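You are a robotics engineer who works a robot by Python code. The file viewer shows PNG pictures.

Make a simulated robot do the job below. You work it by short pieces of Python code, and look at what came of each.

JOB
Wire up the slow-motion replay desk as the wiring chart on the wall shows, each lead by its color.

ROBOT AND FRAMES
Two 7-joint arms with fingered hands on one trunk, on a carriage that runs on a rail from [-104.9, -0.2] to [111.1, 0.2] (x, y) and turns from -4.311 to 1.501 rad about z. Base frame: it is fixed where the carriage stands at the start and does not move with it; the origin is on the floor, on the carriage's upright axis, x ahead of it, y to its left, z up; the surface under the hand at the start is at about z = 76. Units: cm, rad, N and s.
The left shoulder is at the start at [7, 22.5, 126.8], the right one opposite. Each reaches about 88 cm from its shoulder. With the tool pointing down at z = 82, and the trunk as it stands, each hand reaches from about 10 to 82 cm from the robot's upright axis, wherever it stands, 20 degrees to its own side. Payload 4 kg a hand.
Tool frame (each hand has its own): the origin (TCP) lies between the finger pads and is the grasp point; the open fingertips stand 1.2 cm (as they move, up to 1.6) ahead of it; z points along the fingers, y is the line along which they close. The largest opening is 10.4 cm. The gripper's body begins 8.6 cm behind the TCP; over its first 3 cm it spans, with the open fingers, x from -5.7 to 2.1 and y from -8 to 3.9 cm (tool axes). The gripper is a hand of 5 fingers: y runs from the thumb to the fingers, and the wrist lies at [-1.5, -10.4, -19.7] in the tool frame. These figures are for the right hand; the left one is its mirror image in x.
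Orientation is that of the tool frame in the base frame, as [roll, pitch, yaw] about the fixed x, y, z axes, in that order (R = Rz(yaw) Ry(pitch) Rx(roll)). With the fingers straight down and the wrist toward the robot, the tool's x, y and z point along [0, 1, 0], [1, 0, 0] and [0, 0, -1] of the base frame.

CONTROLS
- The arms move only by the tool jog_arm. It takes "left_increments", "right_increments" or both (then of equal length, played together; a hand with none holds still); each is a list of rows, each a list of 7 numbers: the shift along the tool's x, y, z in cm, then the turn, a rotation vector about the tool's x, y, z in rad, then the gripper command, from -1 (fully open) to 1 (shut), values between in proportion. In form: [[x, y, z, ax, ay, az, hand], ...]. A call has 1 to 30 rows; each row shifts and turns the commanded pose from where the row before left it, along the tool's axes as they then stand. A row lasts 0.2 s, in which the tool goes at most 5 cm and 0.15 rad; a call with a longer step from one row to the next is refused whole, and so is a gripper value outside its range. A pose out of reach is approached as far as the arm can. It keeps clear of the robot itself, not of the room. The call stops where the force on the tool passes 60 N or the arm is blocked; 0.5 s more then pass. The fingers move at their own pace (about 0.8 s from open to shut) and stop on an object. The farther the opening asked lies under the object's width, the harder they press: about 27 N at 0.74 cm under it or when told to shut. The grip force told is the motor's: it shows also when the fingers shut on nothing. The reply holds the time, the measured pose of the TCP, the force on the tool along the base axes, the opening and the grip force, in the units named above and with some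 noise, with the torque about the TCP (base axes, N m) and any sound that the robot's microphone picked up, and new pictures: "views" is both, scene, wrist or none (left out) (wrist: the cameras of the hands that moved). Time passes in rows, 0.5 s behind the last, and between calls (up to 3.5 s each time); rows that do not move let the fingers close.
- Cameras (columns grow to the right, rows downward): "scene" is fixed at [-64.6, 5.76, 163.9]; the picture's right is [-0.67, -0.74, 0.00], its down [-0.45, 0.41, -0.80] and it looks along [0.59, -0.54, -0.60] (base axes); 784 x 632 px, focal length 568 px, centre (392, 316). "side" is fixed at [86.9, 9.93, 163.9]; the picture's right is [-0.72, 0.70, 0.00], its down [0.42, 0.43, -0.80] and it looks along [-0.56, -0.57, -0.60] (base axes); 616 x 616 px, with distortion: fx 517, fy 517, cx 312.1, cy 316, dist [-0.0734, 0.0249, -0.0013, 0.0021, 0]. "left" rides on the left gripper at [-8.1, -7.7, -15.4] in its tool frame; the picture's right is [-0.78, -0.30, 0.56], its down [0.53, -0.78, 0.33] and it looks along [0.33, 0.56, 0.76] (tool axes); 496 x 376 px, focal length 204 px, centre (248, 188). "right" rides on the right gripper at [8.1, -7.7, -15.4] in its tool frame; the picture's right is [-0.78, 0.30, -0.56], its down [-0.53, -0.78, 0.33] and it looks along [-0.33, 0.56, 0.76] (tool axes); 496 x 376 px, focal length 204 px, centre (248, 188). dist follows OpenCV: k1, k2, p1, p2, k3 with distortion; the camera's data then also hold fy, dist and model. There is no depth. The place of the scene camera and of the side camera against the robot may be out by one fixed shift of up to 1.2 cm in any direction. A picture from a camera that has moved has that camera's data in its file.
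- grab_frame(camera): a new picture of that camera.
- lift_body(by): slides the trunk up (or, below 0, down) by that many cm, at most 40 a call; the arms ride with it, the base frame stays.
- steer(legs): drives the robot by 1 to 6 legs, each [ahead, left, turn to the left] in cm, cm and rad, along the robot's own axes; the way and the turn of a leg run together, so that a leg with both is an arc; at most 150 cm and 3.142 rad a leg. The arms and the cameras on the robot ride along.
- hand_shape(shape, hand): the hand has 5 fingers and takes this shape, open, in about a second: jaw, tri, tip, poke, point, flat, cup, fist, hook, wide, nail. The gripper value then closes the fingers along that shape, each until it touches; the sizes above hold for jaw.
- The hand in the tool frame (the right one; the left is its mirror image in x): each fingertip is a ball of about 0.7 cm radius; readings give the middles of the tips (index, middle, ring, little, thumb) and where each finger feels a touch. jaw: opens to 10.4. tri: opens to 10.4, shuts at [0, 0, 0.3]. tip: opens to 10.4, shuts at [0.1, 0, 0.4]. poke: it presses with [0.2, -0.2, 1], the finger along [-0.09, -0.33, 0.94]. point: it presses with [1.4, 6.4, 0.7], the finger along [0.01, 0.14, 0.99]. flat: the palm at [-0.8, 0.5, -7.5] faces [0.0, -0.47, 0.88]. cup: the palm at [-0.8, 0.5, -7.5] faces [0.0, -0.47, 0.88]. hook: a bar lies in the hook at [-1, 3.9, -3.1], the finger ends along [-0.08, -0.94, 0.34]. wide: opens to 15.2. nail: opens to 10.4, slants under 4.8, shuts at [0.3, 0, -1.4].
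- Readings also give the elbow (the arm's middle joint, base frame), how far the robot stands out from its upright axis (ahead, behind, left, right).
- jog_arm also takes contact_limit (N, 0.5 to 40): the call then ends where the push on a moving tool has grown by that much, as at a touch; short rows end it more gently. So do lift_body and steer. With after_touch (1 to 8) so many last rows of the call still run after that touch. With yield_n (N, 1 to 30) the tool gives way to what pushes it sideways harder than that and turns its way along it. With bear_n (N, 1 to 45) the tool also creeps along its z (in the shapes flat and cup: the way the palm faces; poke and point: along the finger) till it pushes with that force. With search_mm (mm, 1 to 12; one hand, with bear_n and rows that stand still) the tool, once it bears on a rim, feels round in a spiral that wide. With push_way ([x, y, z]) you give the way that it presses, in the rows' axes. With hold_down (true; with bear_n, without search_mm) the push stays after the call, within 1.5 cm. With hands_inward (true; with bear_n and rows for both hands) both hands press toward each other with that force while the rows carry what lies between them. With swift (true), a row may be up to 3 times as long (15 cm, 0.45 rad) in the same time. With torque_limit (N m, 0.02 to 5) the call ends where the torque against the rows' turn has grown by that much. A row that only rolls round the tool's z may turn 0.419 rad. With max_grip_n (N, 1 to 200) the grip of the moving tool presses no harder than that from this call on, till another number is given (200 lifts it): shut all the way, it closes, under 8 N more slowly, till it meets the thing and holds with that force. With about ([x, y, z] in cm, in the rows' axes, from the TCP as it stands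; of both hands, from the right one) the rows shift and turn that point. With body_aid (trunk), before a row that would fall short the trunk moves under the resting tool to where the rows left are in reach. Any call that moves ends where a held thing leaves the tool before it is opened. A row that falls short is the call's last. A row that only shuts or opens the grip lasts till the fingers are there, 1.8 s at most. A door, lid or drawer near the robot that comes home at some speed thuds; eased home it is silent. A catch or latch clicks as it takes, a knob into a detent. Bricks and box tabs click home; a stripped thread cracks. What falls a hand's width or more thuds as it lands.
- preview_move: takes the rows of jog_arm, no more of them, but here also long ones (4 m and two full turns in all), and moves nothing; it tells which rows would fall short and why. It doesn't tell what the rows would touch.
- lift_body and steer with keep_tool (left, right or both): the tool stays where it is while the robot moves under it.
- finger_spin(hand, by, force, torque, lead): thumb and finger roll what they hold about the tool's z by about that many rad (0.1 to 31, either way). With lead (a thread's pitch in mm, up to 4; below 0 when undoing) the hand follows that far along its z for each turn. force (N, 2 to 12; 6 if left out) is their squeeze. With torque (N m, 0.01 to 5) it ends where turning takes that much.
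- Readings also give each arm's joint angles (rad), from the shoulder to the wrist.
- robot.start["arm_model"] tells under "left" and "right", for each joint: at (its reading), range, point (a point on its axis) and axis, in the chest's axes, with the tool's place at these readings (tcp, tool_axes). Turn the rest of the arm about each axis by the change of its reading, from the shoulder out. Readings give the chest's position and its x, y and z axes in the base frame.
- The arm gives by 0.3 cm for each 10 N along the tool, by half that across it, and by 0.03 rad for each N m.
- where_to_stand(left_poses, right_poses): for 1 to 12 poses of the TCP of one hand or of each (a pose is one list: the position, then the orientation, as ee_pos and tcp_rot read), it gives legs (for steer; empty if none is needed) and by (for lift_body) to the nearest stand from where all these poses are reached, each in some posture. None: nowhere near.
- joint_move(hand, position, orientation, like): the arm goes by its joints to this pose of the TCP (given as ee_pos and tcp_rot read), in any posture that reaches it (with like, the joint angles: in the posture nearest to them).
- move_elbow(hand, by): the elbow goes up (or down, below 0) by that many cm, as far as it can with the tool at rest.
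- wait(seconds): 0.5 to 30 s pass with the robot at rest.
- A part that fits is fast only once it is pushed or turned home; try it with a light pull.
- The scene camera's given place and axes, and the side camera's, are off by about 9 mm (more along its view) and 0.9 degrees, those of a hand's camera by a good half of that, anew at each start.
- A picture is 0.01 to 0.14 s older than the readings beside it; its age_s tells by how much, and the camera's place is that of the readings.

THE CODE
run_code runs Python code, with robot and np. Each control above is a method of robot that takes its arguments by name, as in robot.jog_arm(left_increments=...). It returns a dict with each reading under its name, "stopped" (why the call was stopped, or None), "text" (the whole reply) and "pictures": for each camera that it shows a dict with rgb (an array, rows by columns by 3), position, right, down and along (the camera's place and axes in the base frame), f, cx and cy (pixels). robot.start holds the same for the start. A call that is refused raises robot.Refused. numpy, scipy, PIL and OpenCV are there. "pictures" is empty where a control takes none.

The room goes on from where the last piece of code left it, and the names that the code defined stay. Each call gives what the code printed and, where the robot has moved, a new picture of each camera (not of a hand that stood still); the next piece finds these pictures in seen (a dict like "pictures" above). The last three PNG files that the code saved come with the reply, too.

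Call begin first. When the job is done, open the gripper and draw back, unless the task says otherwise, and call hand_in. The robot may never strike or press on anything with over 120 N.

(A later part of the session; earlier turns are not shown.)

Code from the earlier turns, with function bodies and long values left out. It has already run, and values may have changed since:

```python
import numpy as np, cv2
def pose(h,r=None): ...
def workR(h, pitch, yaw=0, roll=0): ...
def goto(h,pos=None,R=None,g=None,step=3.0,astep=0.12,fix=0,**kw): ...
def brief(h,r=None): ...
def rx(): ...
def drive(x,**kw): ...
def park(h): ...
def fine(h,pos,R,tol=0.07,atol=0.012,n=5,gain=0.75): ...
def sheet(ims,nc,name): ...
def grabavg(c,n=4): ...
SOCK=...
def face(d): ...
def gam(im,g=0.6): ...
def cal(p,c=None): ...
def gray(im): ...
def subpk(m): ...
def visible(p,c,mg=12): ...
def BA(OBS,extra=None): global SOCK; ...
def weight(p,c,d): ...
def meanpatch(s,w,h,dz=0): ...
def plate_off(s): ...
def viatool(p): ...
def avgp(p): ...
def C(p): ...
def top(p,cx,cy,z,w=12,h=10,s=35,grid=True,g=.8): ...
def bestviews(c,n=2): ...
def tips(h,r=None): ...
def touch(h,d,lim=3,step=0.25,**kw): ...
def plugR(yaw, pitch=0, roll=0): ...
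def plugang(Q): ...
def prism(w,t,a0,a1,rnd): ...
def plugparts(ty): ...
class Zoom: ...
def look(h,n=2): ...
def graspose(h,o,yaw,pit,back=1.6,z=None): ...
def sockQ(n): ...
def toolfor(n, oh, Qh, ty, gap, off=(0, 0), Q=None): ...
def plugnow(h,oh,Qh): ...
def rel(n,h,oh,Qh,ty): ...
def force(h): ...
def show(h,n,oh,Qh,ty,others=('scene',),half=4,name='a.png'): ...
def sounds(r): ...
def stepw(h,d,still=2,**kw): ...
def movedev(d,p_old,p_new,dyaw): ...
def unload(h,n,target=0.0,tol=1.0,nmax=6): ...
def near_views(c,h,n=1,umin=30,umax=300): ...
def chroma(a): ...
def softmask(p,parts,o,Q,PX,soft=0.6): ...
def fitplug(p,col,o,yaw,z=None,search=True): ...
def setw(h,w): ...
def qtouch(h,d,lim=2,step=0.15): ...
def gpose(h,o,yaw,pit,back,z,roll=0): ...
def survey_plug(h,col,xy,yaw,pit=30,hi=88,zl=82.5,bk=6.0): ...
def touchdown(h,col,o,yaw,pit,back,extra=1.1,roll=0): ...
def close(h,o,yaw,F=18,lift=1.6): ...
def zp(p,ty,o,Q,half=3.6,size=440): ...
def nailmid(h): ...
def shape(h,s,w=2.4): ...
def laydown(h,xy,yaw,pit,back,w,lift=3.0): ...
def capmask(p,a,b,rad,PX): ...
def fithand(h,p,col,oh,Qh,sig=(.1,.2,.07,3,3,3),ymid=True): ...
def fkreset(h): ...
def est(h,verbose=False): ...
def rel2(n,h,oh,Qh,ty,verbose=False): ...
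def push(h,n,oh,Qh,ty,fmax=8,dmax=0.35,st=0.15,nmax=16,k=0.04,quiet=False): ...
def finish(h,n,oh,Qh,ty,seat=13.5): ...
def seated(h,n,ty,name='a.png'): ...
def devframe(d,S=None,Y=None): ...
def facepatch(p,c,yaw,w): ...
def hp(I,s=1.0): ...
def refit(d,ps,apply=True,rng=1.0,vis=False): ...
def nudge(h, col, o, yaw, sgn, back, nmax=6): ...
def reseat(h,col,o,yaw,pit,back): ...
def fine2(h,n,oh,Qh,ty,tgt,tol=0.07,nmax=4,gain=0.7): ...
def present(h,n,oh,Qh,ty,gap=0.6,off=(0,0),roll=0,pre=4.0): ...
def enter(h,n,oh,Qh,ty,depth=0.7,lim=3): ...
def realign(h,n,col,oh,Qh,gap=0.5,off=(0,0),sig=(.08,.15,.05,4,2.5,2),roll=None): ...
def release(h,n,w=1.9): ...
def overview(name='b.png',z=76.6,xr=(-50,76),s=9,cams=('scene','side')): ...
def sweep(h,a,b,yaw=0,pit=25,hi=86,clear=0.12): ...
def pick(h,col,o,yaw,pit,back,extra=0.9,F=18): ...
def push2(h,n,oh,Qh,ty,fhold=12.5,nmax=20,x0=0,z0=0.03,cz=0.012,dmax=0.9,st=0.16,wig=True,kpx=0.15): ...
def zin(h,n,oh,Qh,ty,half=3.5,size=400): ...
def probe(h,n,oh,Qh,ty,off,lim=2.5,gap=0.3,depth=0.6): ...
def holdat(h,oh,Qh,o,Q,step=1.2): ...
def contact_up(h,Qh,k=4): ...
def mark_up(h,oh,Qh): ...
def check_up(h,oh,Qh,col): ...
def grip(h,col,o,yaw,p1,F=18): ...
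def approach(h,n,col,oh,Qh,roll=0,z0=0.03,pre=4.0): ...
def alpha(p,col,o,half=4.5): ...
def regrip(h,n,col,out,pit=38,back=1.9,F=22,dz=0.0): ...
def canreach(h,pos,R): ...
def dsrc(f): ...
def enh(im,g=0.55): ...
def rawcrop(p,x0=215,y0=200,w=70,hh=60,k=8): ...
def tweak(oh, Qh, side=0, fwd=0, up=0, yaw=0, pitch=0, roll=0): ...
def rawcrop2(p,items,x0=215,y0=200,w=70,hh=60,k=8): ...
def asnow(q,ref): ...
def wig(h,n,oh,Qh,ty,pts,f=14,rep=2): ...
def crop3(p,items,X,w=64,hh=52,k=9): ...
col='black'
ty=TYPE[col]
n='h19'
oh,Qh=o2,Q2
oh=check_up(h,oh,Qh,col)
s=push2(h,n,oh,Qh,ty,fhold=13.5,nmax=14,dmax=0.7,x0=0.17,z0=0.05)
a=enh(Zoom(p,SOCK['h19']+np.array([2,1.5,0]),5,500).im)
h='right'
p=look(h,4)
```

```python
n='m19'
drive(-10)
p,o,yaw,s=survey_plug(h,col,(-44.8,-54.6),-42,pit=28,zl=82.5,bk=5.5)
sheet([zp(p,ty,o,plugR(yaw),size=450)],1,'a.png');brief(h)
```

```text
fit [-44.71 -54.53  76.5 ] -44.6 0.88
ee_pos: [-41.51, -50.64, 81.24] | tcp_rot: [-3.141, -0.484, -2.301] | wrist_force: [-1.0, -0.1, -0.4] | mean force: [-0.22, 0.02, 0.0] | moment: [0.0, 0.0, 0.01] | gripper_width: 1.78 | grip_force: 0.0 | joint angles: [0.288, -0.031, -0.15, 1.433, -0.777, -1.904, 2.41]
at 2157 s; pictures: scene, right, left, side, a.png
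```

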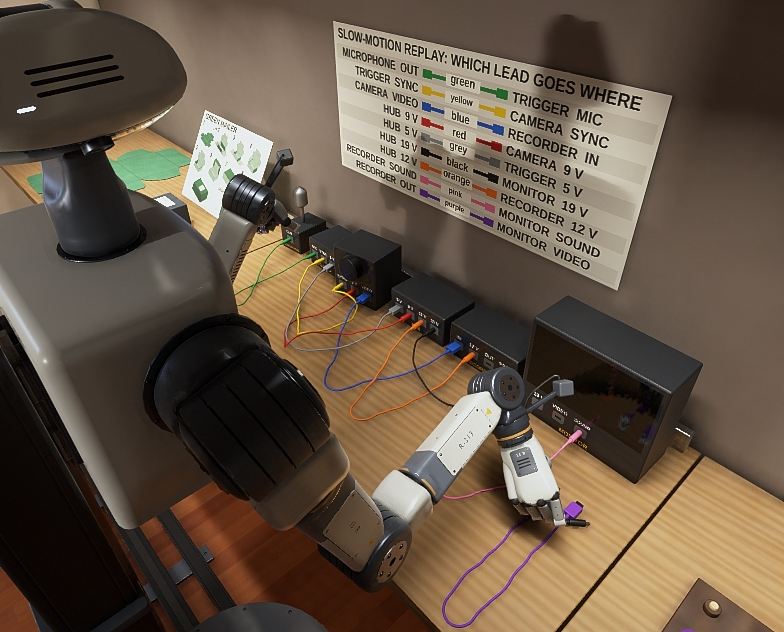

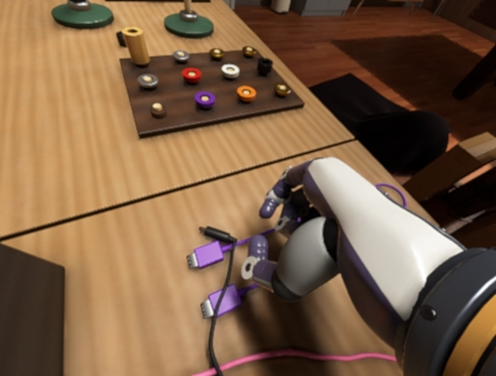

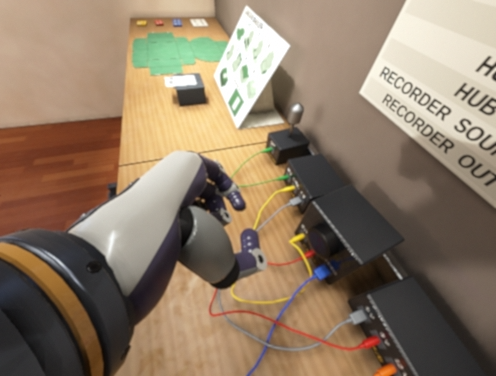

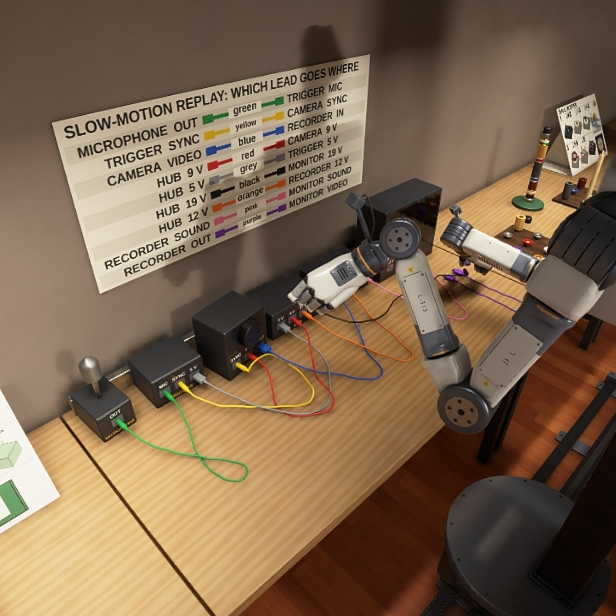

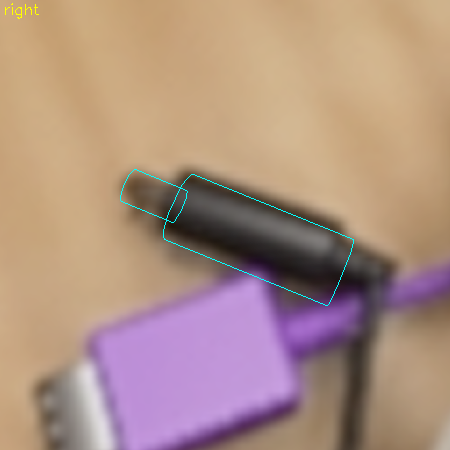

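```python
setw(h,0.35)
t,R=gpose(h,o,yaw,28,0.8,78.8)
goto(h,t+np.array([0,0,1.5]),R,step=1.0);goto(h,t,R,step=0.6);fine(h,t,R)
r=qtouch(h,(0,0,-2.0),2.5,0.12)
tp=tips(h)[[0,4]];print(bool(r['stopped']),((tp-o)@plugR(yaw)).round(2),tp[:,2],r.get(h+'_touch'),force(h))
p=look(h,3);a=zp(p,ty,o,plugR(yaw),size=400)
stepw(h,(0,0,-0.05),0)
r=qtouch(h,(-2.8,4.2,0),6,0.3);print(r['stopped'],tips(h)[[0,4]],force(h))
p=look(h,3);b=zp(p,ty,o+np.array([-2.8,4.2,0]),plugR(yaw),size=400)
stepw(h,(0,0,1.5));stepw(h,(2.5,2.5,3.0))
setw(h,1.9)
p=look(h,3)
sheet([a,b,top(p,-44,-53,76.5,w=16,h=14,s=28)],3,'a.png')
```

```text
True [[-0.99 -0.81  1.52]
 [ 0.86 -1.1   1.57]] [78.02 78.07] [None, None, None, None, [-0.19, -1.15, -0.75]] [-0.6 -0.2 -0.3]
None [[-47.73 -49.1   77.98]
 [-46.22 -50.21  78.09]] [ 0.  -0.1  1.1]
at 2174 s; pictures: scene, right, side, a.png
```

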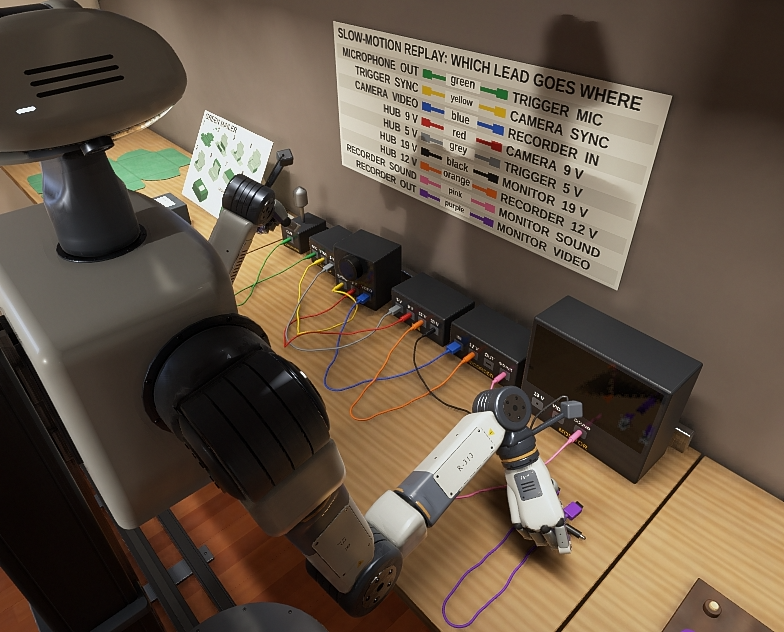

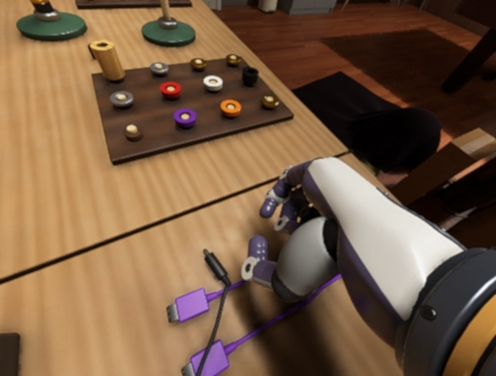

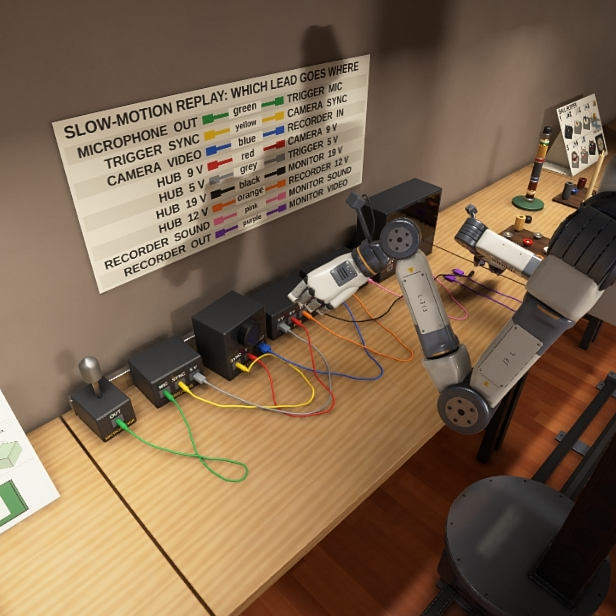

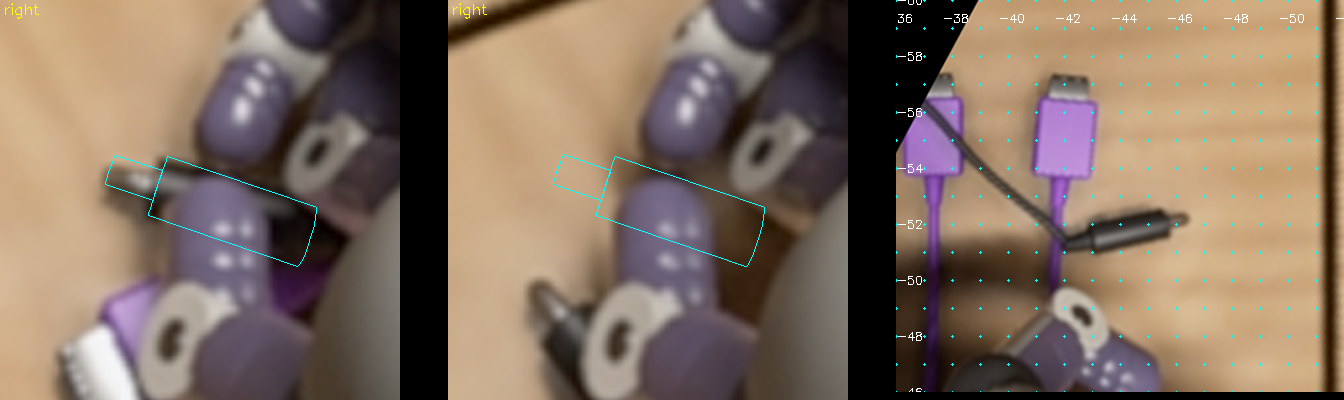

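```python
park('right')
goto('right',np.array([rx()-38,-48,114.]),workR('right',40,0))
h='left'
goto(h,np.array([rx()+10,-48,100.]),workR(h,30,-60))
drive(-44)
goto(h,np.array([-38,-51,90.]),workR(h,32,-85))
p,o,yaw,s=survey_plug(h,col,(-45.5,-52.1),-80,pit=32,zl=82.5,bk=5.5)
a=zp(p,ty,o,plugR(yaw),size=450)
p1=touchdown(h,col,o,-90,32,1.05,extra=0.9)
sheet([a,zp(p1,ty,o,plugR(yaw),size=450)],2,'a.png');brief(h)
```

```text
goto off by 6.63 0.002
goto off by 0.53 0.002
fit [-45.64 -52.01  76.5 ] -80.7 0.78
touch True None tips rel [[1.71, -1.0, 1.39], [-1.79, -1.0, 1.47]] z [77.89 77.97] q [0.176, 0.195, -0.606, 1.532, 0.286, -0.745, 0.766]
ee_pos: [-45.18, -52.01, 76.56] | tcp_rot: [3.141, 0.555, -0.005] | wrist_force: [0.0, -0.4, 0.8] | mean force: [0.15, -0.06, 1.06] | moment: [-0.04, -0.06, 0.0] | gripper_width: 1.98 | grip_force: 0.0 | joint angles: [0.176, 0.195, -0.606, 1.532, 0.286, -0.744, 0.766]
at 2193 s; pictures: scene, right, left, side, a.png
```

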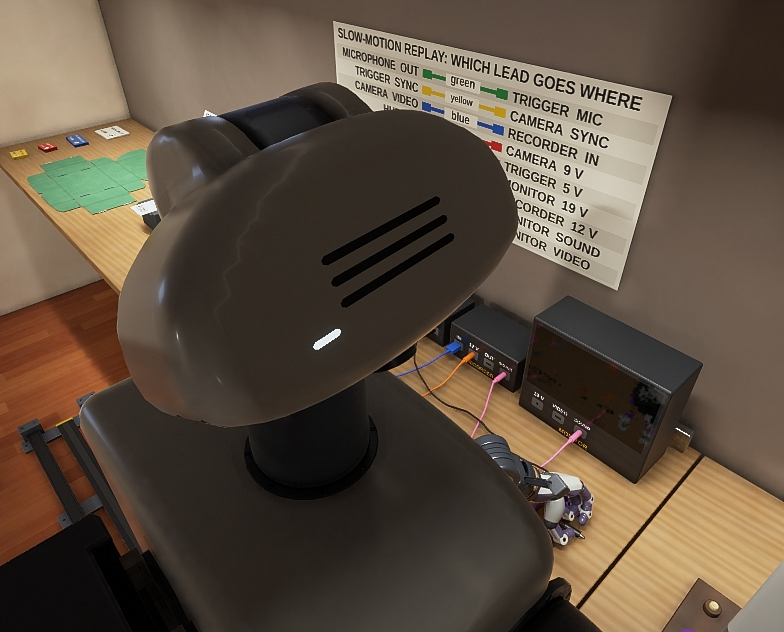

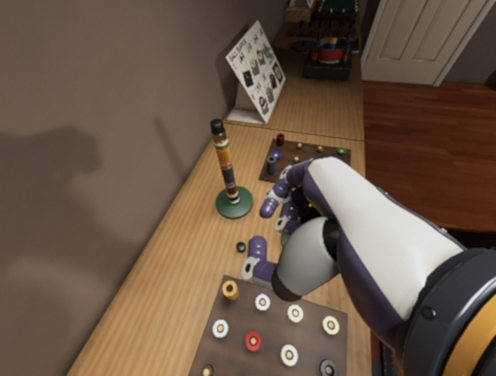

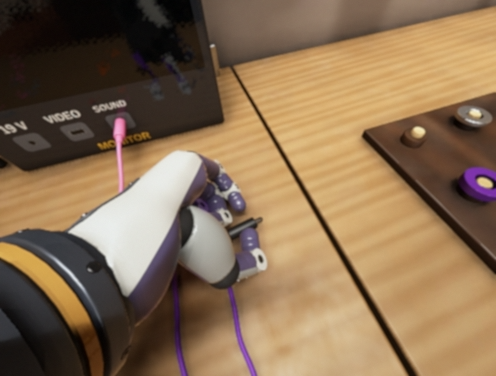

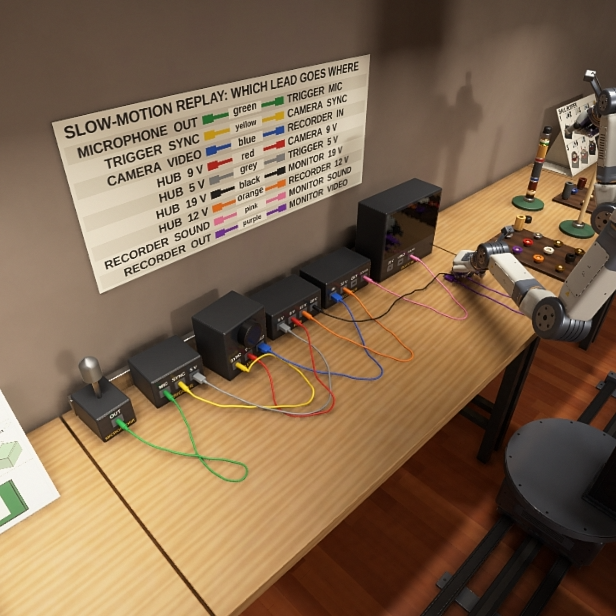

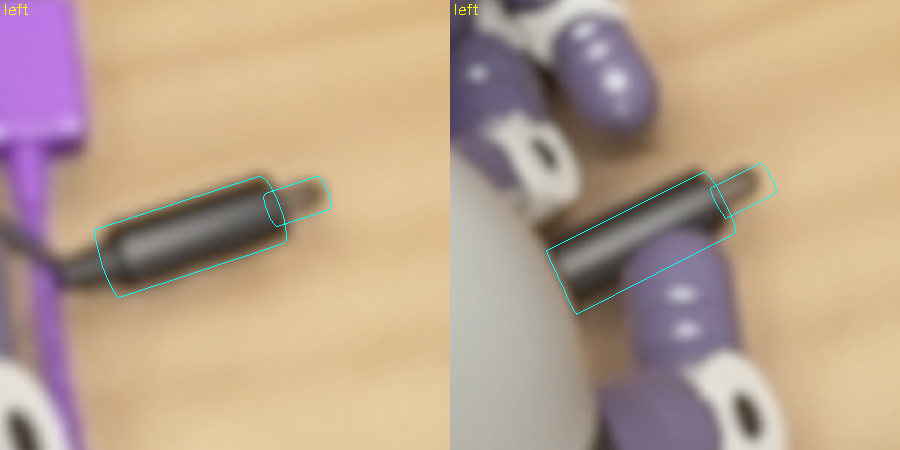

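```python
stepw(h,(0,0,2.0))
o=o+plugR(yaw)@np.array([0.05,-0.1,0])
p1=touchdown(h,col,o,-87,12,1.2,extra=0.9)
z=tips(h)[[0,4],2]
sheet([zp(p1,ty,o,plugR(yaw),size=400)],1,'a.png')
if z.mean()<77.08:
    oh,Qh,p2,p3=close(h,o,yaw,18)
    oo,Q=plugnow(h,oh,Qh)
    sheet([zp(p1,ty,o,plugR(yaw),size=400),zp(p3,ty,oo,Q,size=400)],2,'a.png')
brief(h)
```

```text
touch True [None, None, None, None, [0.21, -1.88, -0.68]] tips rel [[1.75, -1.44, 0.3], [-1.7, -1.39, 0.44]] z [76.8  76.94] q [0.286, 0.175, -0.803, 1.52, -0.077, -1.044, 1.009]
shut w 0.99 5.5 [[-0.35, 0.57, -1.42], [1.29, 3.07, -2.29], None, None, [-0.19, -0.77, -1.57]]
held w 0.61 7.8 [[-0.37, 0.52, -1.4], None, None, None, [-0.22, -0.64, -1.54]] [-0.39, 0.85, -1.31] [-0.35, -1.3, -1.47]
ee_pos: [-44.11, -51.99, 76.68] | tcp_rot: [3.141, 0.205, 0.054] | wrist_force: [-0.2, -0.4, 0.0] | mean force: [0.02, -0.33, -0.08] | moment: [-0.01, 0.01, 0.03] | gripper_width: 0.61 | grip_force: 7.8 | touch: [[-0.37, 0.52, -1.4], -, -, -, [-0.22, -0.64, -1.54]] | joint angles: [0.286, 0.18, -0.796, 1.567, -0.066, -1.086, 0.997]
at 2208 s; pictures: scene, left, side, a.png
```

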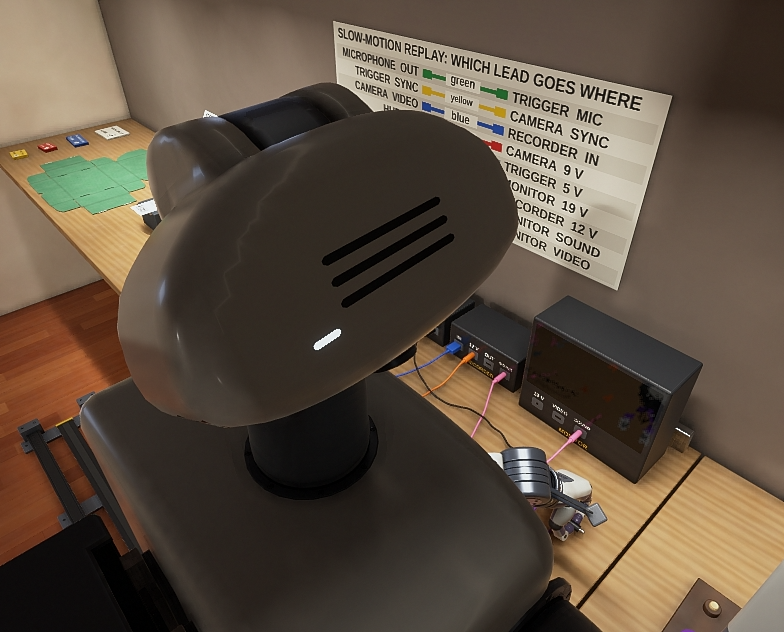

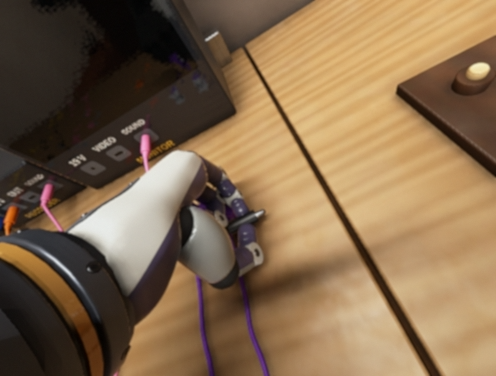

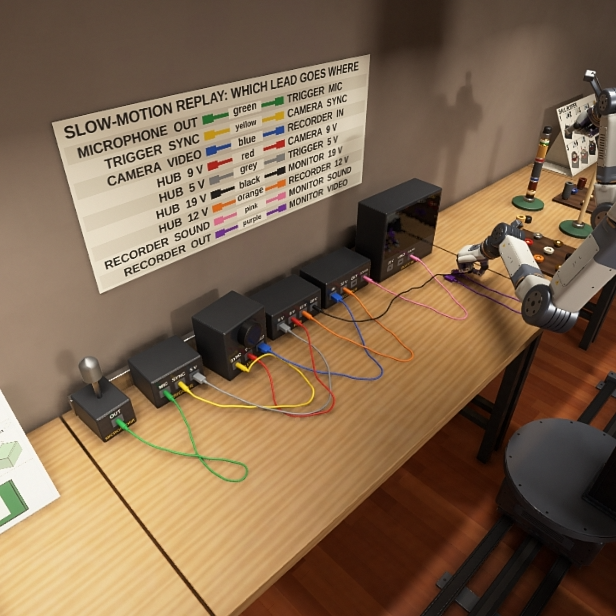

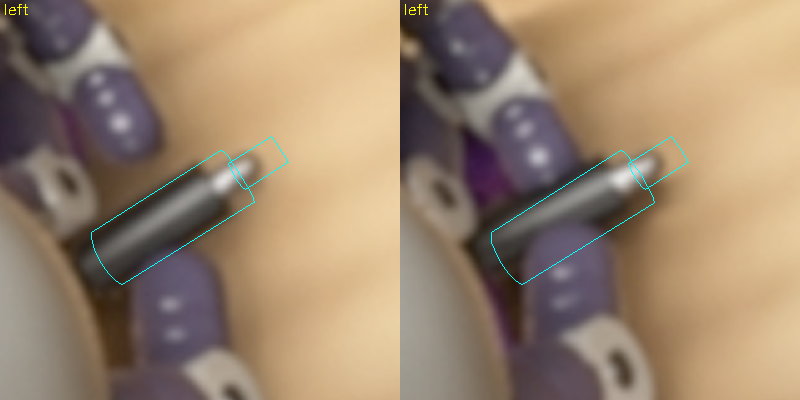

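```python
P,R=pose(h)
goto(h,P+np.array([1,1,7.]),R,step=0.8,contact_limit=4)
goto(h,np.array([-26,-34,84.]),workR(h,12,-45),step=1.0,astep=0.06,contact_limit=4)
goto(h,np.array([-22,-32,79.]),workR(h,12,-35),step=0.8,astep=0.06,contact_limit=4)
ps=cal(grabavg('side'));p=look(h,3)
sheet([top(p,-20,-40,76.5,w=34,h=30,s=16)],1,'a.png');brief(h)
```

```text
ee_pos: [-21.96, -31.98, 79.12] | tcp_rot: [-3.14, 0.213, 0.955] | wrist_force: [-0.7, 0.1, -0.1] | mean force: [-0.13, 0.47, -0.17] | moment: [0.0, 0.01, 0.0] | gripper_width: 0.6 | grip_force: 8.5 | touch: [[-0.43, 0.47, -1.36], -, -, -, [-0.2, -0.76, -1.47]] | joint angles: [-0.431, 0.443, -0.504, 2.218, -0.518, -1.471, 1.703]
at 2225 s; pictures: scene, left, side, a.png
```

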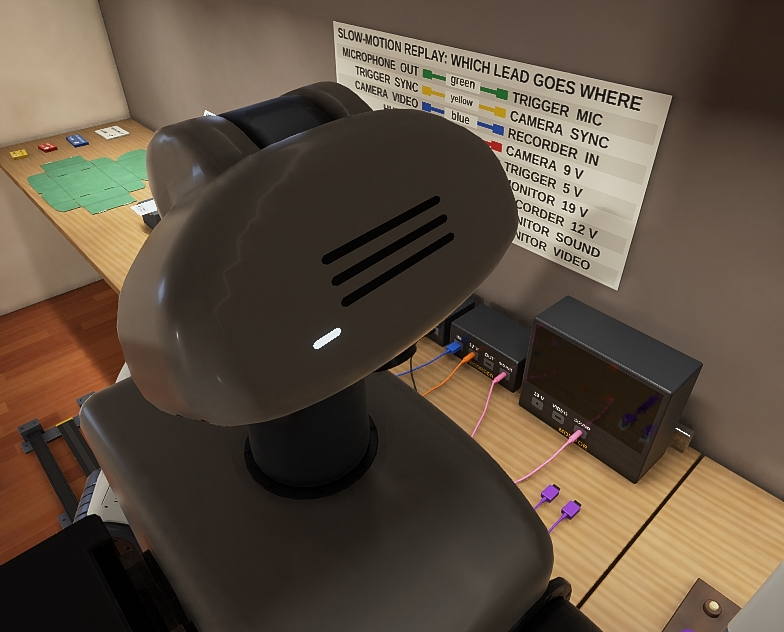

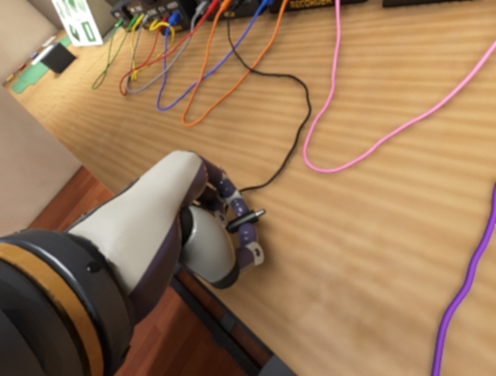

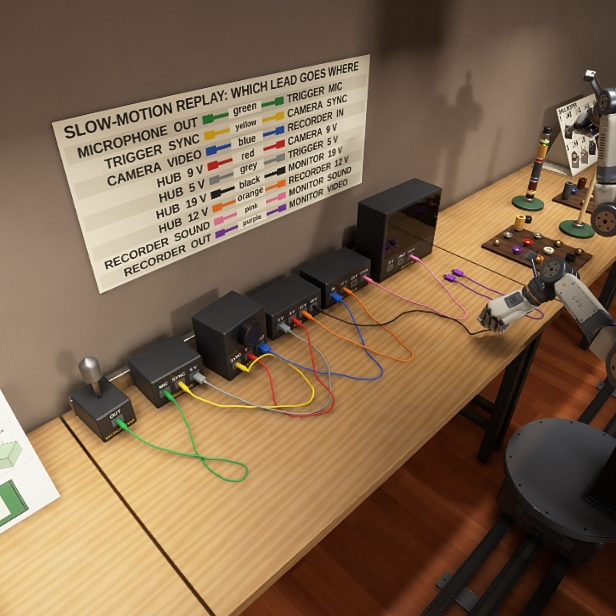

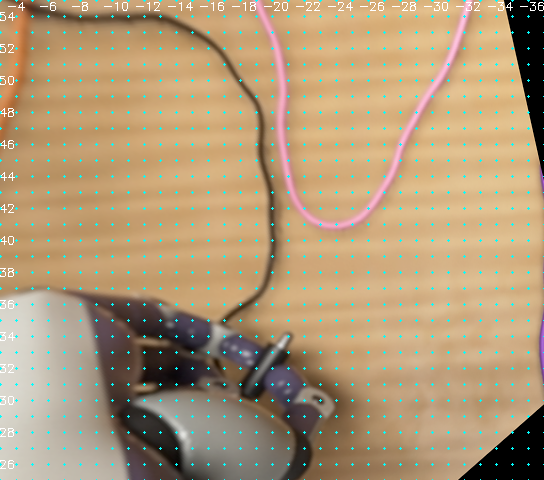

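```python
import inspect
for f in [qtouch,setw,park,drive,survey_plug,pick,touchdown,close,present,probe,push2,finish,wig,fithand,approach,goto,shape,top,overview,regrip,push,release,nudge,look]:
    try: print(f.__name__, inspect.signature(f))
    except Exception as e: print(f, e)
print(pose('left')); print(pose('right')); print(rx())
p=cal(grabavg('side')); 
im=top(p,-25,-45,76,w=50,h=50,s=16)
print(type(im))
```

```text
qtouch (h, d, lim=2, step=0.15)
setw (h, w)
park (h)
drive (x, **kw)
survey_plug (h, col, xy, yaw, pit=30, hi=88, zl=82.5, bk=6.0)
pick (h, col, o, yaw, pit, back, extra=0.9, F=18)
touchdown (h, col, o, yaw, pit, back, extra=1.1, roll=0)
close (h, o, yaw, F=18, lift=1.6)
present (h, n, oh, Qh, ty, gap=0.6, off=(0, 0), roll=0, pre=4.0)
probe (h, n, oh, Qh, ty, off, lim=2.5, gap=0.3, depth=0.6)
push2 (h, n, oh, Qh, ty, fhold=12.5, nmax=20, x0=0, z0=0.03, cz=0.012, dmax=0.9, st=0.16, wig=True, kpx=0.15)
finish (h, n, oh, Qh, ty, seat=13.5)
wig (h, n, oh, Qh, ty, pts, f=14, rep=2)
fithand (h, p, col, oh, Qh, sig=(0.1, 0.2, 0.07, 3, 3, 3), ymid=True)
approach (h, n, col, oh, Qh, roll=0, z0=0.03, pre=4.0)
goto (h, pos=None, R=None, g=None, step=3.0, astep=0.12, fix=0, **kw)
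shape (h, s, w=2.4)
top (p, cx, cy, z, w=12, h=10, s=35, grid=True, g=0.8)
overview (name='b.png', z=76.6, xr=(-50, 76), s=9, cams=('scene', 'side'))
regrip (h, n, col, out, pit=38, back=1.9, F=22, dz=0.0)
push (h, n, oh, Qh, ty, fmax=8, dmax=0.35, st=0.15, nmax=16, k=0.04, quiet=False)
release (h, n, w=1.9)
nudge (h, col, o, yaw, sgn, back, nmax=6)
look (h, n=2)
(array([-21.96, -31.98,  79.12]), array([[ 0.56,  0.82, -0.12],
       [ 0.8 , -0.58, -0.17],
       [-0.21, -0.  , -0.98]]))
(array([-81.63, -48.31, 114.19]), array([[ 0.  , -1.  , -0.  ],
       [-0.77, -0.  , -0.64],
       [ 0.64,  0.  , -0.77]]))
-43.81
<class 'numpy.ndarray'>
at 2225 s; pictures: none, as the robot has not moved
```

```python
for f in [survey_plug,pick,touchdown,close,present,probe,push2,finish,wig,approach,park,release]:
    try: print(dsrc(f))
    except Exception as e: print(f,e)
from PIL import Image
Image.fromarray(im).save('a.png')
p2=cal(grabavg('scene')); Image.fromarray(p2['rgb']).save('b.png')
pl=look('left'); Image.fromarray(pl['rgb']).resize((992,752)).save('c.png')
```

```text
np array + NULL|self xy 0 [] xy 1 [] 76.5 () =>o; gpose + NULL h, o yaw, pit bk, zl () =>('t', 'R'); pose + NULL h () =>('p0', 'R0'); np linalg norm + NULL|self p0, t - None 2 () 3 bool(>) if p0 2 [] hi bool(<) if goto + NULL h, p0 0 [] p0 1 [] hi R0 () goto + NULL h, t 0 [] t 1 [] max + NULL hi, t 2 [] () R () goto + NULL h, t R () look + NULL h () =>p; fitplug + NULL p, col o, yaw () =>('o', 'yaw'); =>s; print + NULL 'fit' o round + NULL yaw 1 () round + NULL s 2 () () p, o yaw, s ret
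TYPE col [] =>ty; touchdown + NULL h, col o, yaw pit, back extra () =>p1; tips + NULL h () 0 4 2 [] =>z; z mean + NULL|self () SHAPE h [] 'nail' bool(==) if 77.06 77.12 bool(>) if print + NULL 'TIPS HIGH' () sheet + NULL zp + NULL p1, ty o plugR + NULL yaw () 5 () 1 'a.png' () ret grip + NULL h, col o, yaw p1, F () ret
PT TYPE col [] [] =>k; setw + NULL h, k 'w' [] extra + () gpose + NULL h, o yaw, pit back 78.3 roll () =>('t', 'R'); goto + NULL h, t (0, 0, 2.0) + R 1.5 ('step',) () goto + NULL h, t R 0.7 ('step',) () fine + NULL h, t R () =>e; qtouch + NULL h (0, 0, -2.0) () =>r; tips + NULL h () 0 4 [] =>tp; plugR + NULL yaw () =>Q; print + NULL 'touch' bool + NULL r 'stopped' [] () r get + NULL|self h '_touch' + () 'tips rel' tp, o - Q @ round + NULL|self 2 () tolist + NULL|self () 'z' tp None None 2 [] round + NULL|self 2 () 'q' r, h '_joint angles' + [] () look + NULL h () ret
pose + NULL h () 1 [] T np array + NULL|self (0, 0, -1.0) () @ v for =>v; float + NULL v () =>down; =>v; jog + NULL h 0 0 0 0 0 0 G h [] 2 * 3 down ('bear_n', 'push_way') () jog + NULL h (0, 0, 0, 0, 0, 0, 1.0) 3 * 3 down 5 ('bear_n', 'push_way', 'max_grip_n') () =>r; print + NULL 'shut w' r, h '_gripper_width' + [] r, h '_grip_force' + [] r get + NULL|self h '_touch' + () () look + NULL h () =>p0; pose + NULL h () =>('t0', 'R0'); R0 T o, t0 - @ =>('oh', 'R0'); T plugR + NULL yaw () @ =>Qh; goto + NULL h, t0 0 0 lift + R0 0.8 ('step',) () =>r; r 'stopped' [] if oh, Qh p0 look + NULL h () ret 10 14 F for =>f; jog + NULL h (0, 0, 0, 0, 0, 0, 1.0) 3 * f ('max_grip_n',) () =>r; r 'stopped' [] if look + NULL h () =>p1; ST 'r' [] =>r; print + NULL 'held w' r, h '_gripper_width' + [] r, h '_grip_force' + [] r get + NULL|self h '_touch' + () r, h '_fingertips' + [] 0 [] r, h '_fingertips' + [] 4 [] ()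 oh, Qh p0, p1 ret =>v;
plugR + NULL YAW DOF n [] [] 0 roll () =>Q; toolfor + NULL n, oh Qh, ty pre, off Q () =>('t', 'R'); pose + NULL h () =>('p0', 'R0'); p0 2 [] t 2 [] 0.3 - bool(<) if goto + NULL h, p0 0 [] p0 1 [] t 2 [] R0 0.8 ('step',) () p0 2 [] t 2 [] 3 + bool(>) if goto + NULL h, t 0 [] t 1 [] 1.5 + p0 2 [] R 1.2 0.07 ('step', 'astep') () =>r; r 'stopped' [] if ret goto + NULL h, t R 1.0 0.07 ('step', 'astep') () =>r; r 'stopped' [] if ret fine + NULL h, t R 0.25 2 ('tol', 'n') () toolfor + NULL n, oh Qh, ty gap, off Q () =>('t', 'R'); goto + NULL h, t R 0.5 4 ('step', 'contact_limit') () =>r; r 'stopped' [] if brief + NULL h () ret fkreset + NULL h () print + NULL 'presented' fine2 + NULL h, n oh, Qh ty, off 0 [] gap neg off 1 [] () plugang + NULL plugnow + NULL h, oh Qh () 1 [] () 'q' ST 'r' [] h '_joint angles' + [] ST 'r' [] get + NULL|self h '_touch' + () () ret
sockQ + NULL n () =>Qs; rel2 + NULL n, h oh, Qh ty () =>e; e 1 [] gap neg 0.1 + bool(>) if stepw + NULL h, Qs None None 1 [] gap neg e 1 [] - * 0 () fine2 + NULL h, n oh, Qh ty, off 0 [] gap neg off 1 [] 0.06 4 0.8 ('tol', 'nmax', 'gain') () =>e0; qtouch + NULL h, Qs None None 1 [] depth, e0 1 [] - * lim 0.12 () =>r; upd + NULL robot wait + NULL|self 0.5 ('seconds',) () () rel2 + NULL n, h oh, Qh ty () =>('e', 'Qs'); T force + NULL h () @ =>F; print + NULL 'probe' off 'from' e0 'to' e 'F' F bool + NULL r 'stopped' [] () sounds + NULL r () () e, F ret
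sockQ + NULL n () =>('Qs', 'Qs'); T force + NULL h () @ =>F; rel2 + NULL n, h oh, Qh ty () =>e; =>log; =>s; 0 =>stall; ((0, 0.15), (0, 0.28), (0.16, 0.15), (-0.16, 0.15), (0, -0.12), (0.16, -0.05), (-0.16, -0.05), (0, 0.35), (0.28, 0.1), (-0.28, 0.1), (0, -0.25)) =>W; (0, 0) =>w; range + NULL nmax () for =>i; F 1 [] neg =>fa; fa fhold 1.0 - bool(>) if wig if stall 2 len + NULL W () * bool(>=) if W stall 2 // [] =>w; stall 1 += =>stall; np sign + NULL|self F () np maximum + NULL|self abs + NULL F () 0.4 - 0 () * =>lat; w (0, 0) bool(==) if kpx 0.5 =>kx; np array + NULL|self kx x0 w 0 [] + e 0 [] - * 0.035 lat 0 [] * + 0 0.5 z0, cz max + NULL fa 0 () * + w 1 [] + e 2 [] - * 0.02 lat 2 [] * + () =>d; np clip + NULL|self d -0.13 0.13 () =>d; max + NULL abs + NULL F 0 [] () abs + NULL F 2 [] () () 3.5 bool(<) if np clip + NULL|self fhold 0.5 + fa - 0.05 * -0.1 st () 0 d 1 =>None; stepw + NULL h, Qs d @ 3 () =>r; Qs T force + NULL h () @ =>F; sounds + NULL r () =>s; rel2 + NULL n, h oh, Qh ty () =>e; log append + NULL|self '[%.2f %.2f %.2f|%.1f %.1f %.1f]%s' e F s if s '' () % () r 'stopped' [] if s if e 1 [] PT ty [] 'pl' [] dmax + bool(>) if F 1 [] neg fhold 8 + bool(>) if print + NULL ' ' join + NULL|self log () 'w' ST 'r' [] h '_gripper_width' + [] ST 'r' [] h '_grip_force' + [] () s ret
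sockQ + NULL n () T force + NULL h () @ 1 [] neg seat bool(<) if push + NULL h, n oh, Qh ty, seat 3 4 ('fmax', 'dmax', 'nmax') () unload + NULL h, n 1.5 ('tol',) () rel2 + NULL n, h oh, Qh ty () =>e0; unload + NULL h, n 2.5 1.2 4 ('target', 'tol', 'nmax') () =>F; rel2 + NULL n, h oh, Qh ty () =>e1; sounds + NULL ST 'r' [] () =>s; unload + NULL h, n 1.3 4 ('tol', 'nmax') () =>F2; print + NULL 'pull test' F 'moved' e1, e0 - 1 [] round + NULL|self 2 () 'depth' e1 1 [] round + NULL|self 2 () s, F2 () release + NULL h, n PT ty [] 'w' [] 0.8 + () ret
sockQ + NULL n () =>Qs; =>log; =>s; pts for =>('x', 'z'); range + NULL rep () for =>k; Qs T force + NULL h () @ =>F; rel2 + NULL n, h oh, Qh ty () =>e; np array + NULL|self np clip + NULL|self 0.9 x, e 0 [] - * -0.2 0.2 () np clip + NULL|self f, F 1 [] + 0.04 * -0.1 0.15 () np clip + NULL|self 0.9 z, e 2 [] - * -0.2 0.2 () () =>d; abs + NULL F 0 [] () 4 bool(>) if F 0 [] d 0 [] * 0 bool(<) if 0 d 0 =>None; abs + NULL F 2 [] () 4 bool(>) if F 2 [] d 2 [] * 0 bool(<) if 0 d 2 =>None; stepw + NULL h, Qs d @ 3 () =>r; sounds + NULL r () =>('s', 'Qs'); T force + NULL h () @ =>F; rel2 + NULL n, h oh, Qh ty () =>e; log append + NULL|self '[%.2f %.2f %.2f|%.1f %.1f %.1f]%s' e F s if s '' () % () s if r 'stopped' [] if e 1 [] PT ty [] 'pl' [] 1.0 + bool(>) if print + NULL ' ' join + NULL|self log () () s ret print + NULL ' ' join + NULL|self log () () s ret
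TYPE col [] =>ty; present + NULL h, n oh, Qh ty 0 z0 roll, pre 0.8 ('off', 'roll', 'pre', 'gap') () if sheet + NULL zin + NULL h, n oh, Qh ty 6 500 () 1 'a.png' () oh, Qh None ret check_up + NULL h, oh Qh, col () =>oh; realign + NULL h, n col, oh Qh 0 z0 0.6 (0.08, 0.15, 0.03, 5, 2, 2) ('off', 'gap', 'sig') () =>('oh', 'Qh'); fithand + NULL h look + NULL h () col, oh Qh (0.06, 0.1, 0.03, 3, 1.5, 2) () =>('oh2', 'Qh2'); np linalg norm + NULL|self oh2, Qh2 None None 1 [] + oh - Qh None None 1 [] - () 0.08 bool(>) if oh2, Qh2 =>('Qh', 'oh'); print + NULL 'again' fine2 + NULL h, n oh, Qh ty 0 -0.5 z0 () () zin + NULL h, n oh, Qh ty 3 () =>i0; enter + NULL h, n oh, Qh ty () =>e; sheet + NULL i0 zin + NULL h, n oh, Qh ty 3 () 2 'a.png' () oh, Qh e ret
h 'left' bool(==) if 1 -1 =>s; pose + NULL h () =>('p', 'R'); p 2 [] 100 bool(<) if goto + NULL h, p 0 [] max + NULL p 1 [] -56 () 100 None () goto + NULL h rx + NULL () s 40 * + -50 106 workR + NULL h 40 () () ret
sockQ + NULL n () =>Qs; setw + NULL h, w () pose + NULL h () =>('p', 'R'); np cross + NULL|self Qs None None 1 [] R None None 1 [] () =>('up', 'up'); np sign + NULL|self up 2 [] () * =>up; DOF n [] 'cam' bool(==) if 1.5 0.8 =>bk; goto + NULL h, p up 1.6 * + Qs None None 1 [] bk * - R 0.5 6 ('step', 'contact_limit') () =>r; r 'stopped' [] if brief + NULL h () ret pose + NULL h () =>('p', 'R'); goto + NULL h, p (0, 0, 3.5) + Qs None None 1 [] 6 * - R 2 ('step',) () FULL add + NULL|self n () ret
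at 2226 s; pictures: scene, side, a.png, b.png, c.png
```

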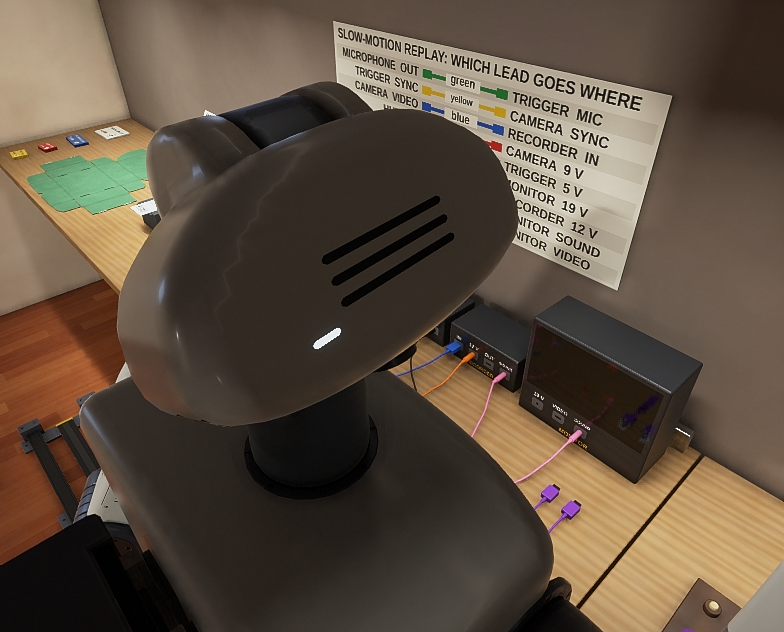

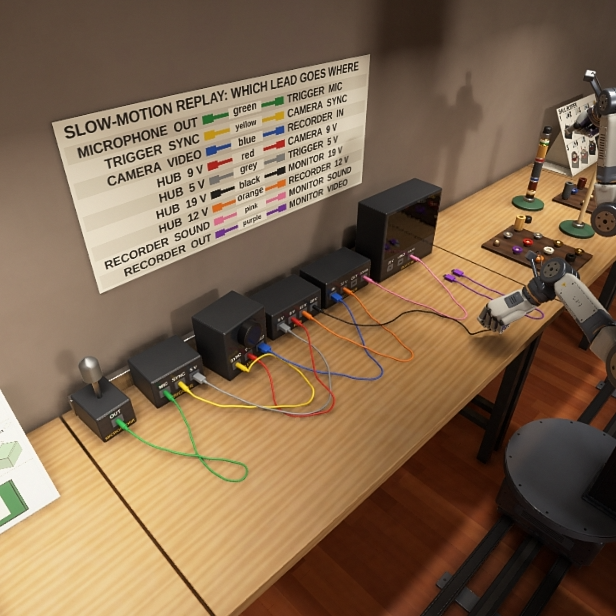

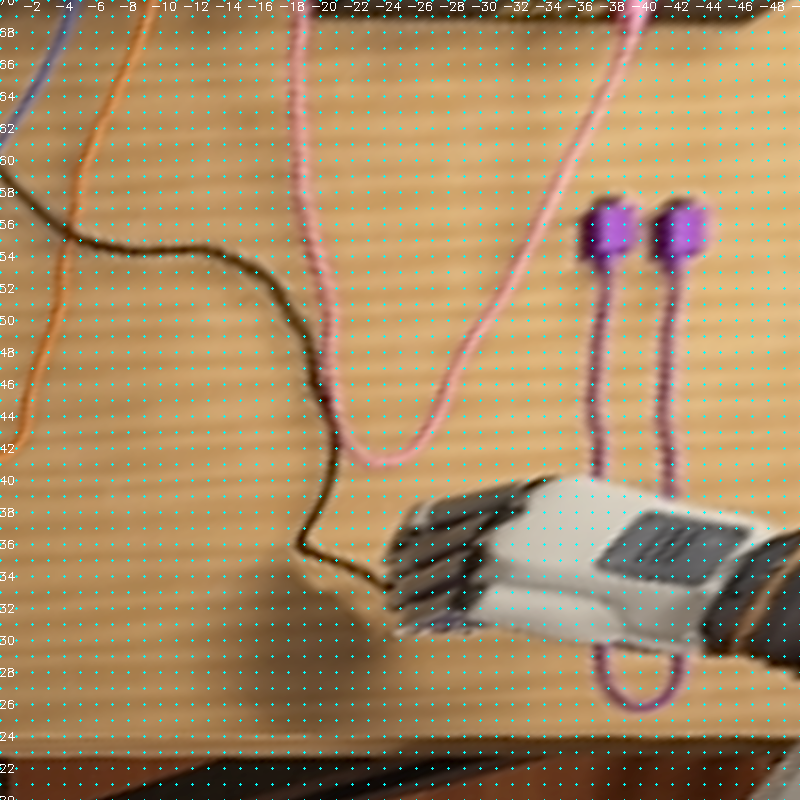

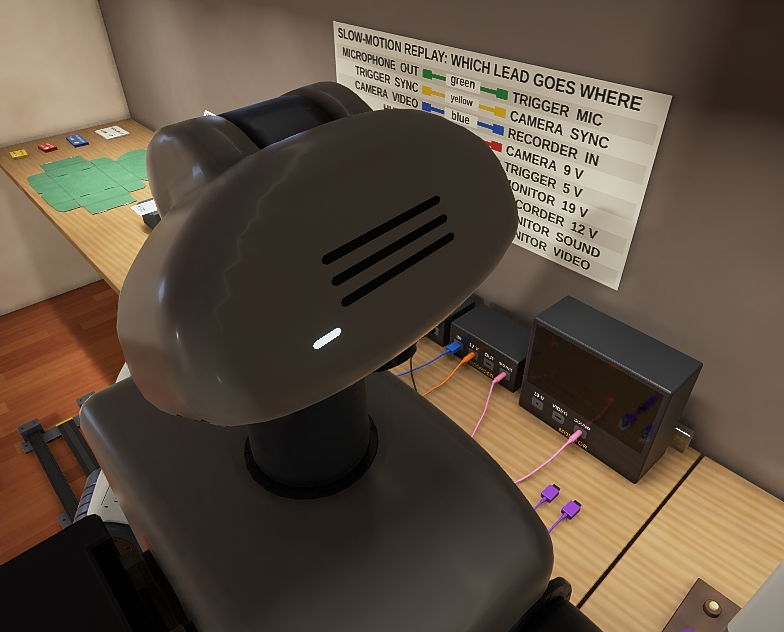

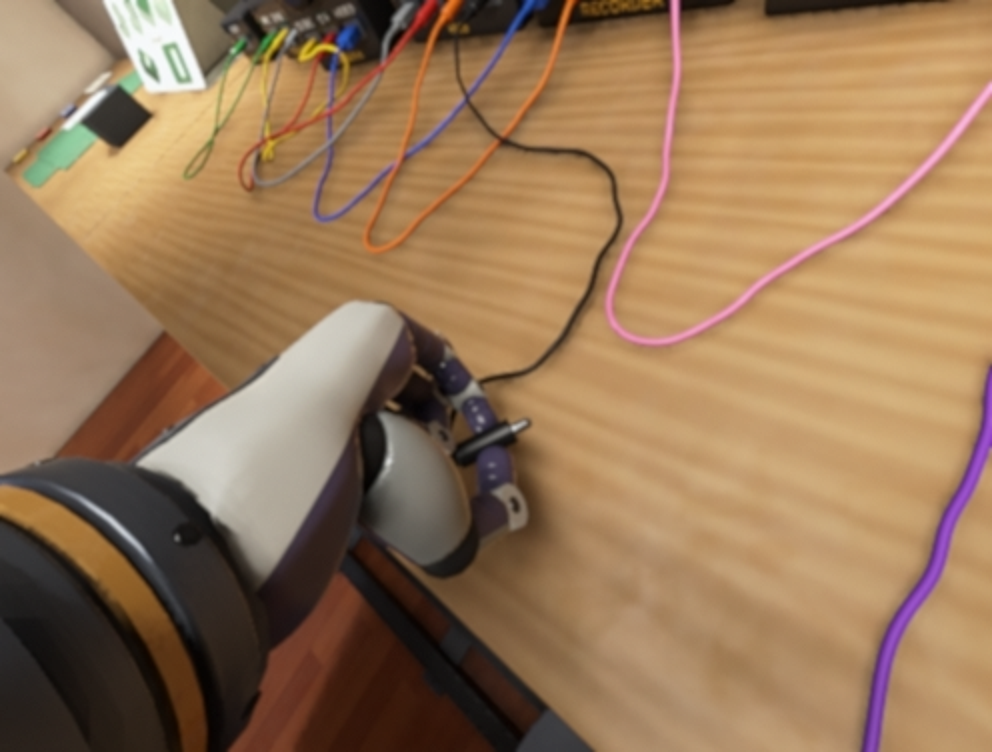

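```python
h='left'
goto(h,(-26.5,-34,79.1),workR(h,12,-25),step=1.0,astep=0.05)
r=qtouch(h,(0,0,-4.0),2,0.15); brief(h); print(tips(h)[[0,4]])
pl0=look(h)
setw(h,2.0)
p0,R0=pose(h)
goto(h,p0+(0,0,2.5),R0,step=0.6); goto(h,p0+(0,0,9),R0,step=1.5)
pl=look(h)
sheet([pl0['rgb'],pl['rgb']],2,'a.png')
```

```text
ee_pos: [-26.48, -34.2, 75.31] | tcp_rot: [3.135, 0.206, 1.138] | wrist_force: [-0.2, 0.1, 0.6] | moment: [-0.01, -0.01, 0.0] | gripper_width: 0.6 | grip_force: 9.1 | touch: [[-0.38, 0.47, -1.41], -, -, -, [-0.26, -0.63, -1.46]] | joint angles: [-0.318, 0.211, -0.569, 1.991, -0.677, -1.552, 1.812] | stopped in row 27 (left hand): the force on the tool changed by as much as was asked; the commanded pose now lies on the row's line, as far along as the tool got
[[-25.76 -34.64  76.63]
 [-27.48 -33.62  76.82]]
at 2239 s; pictures: scene, left, side, a.png
```

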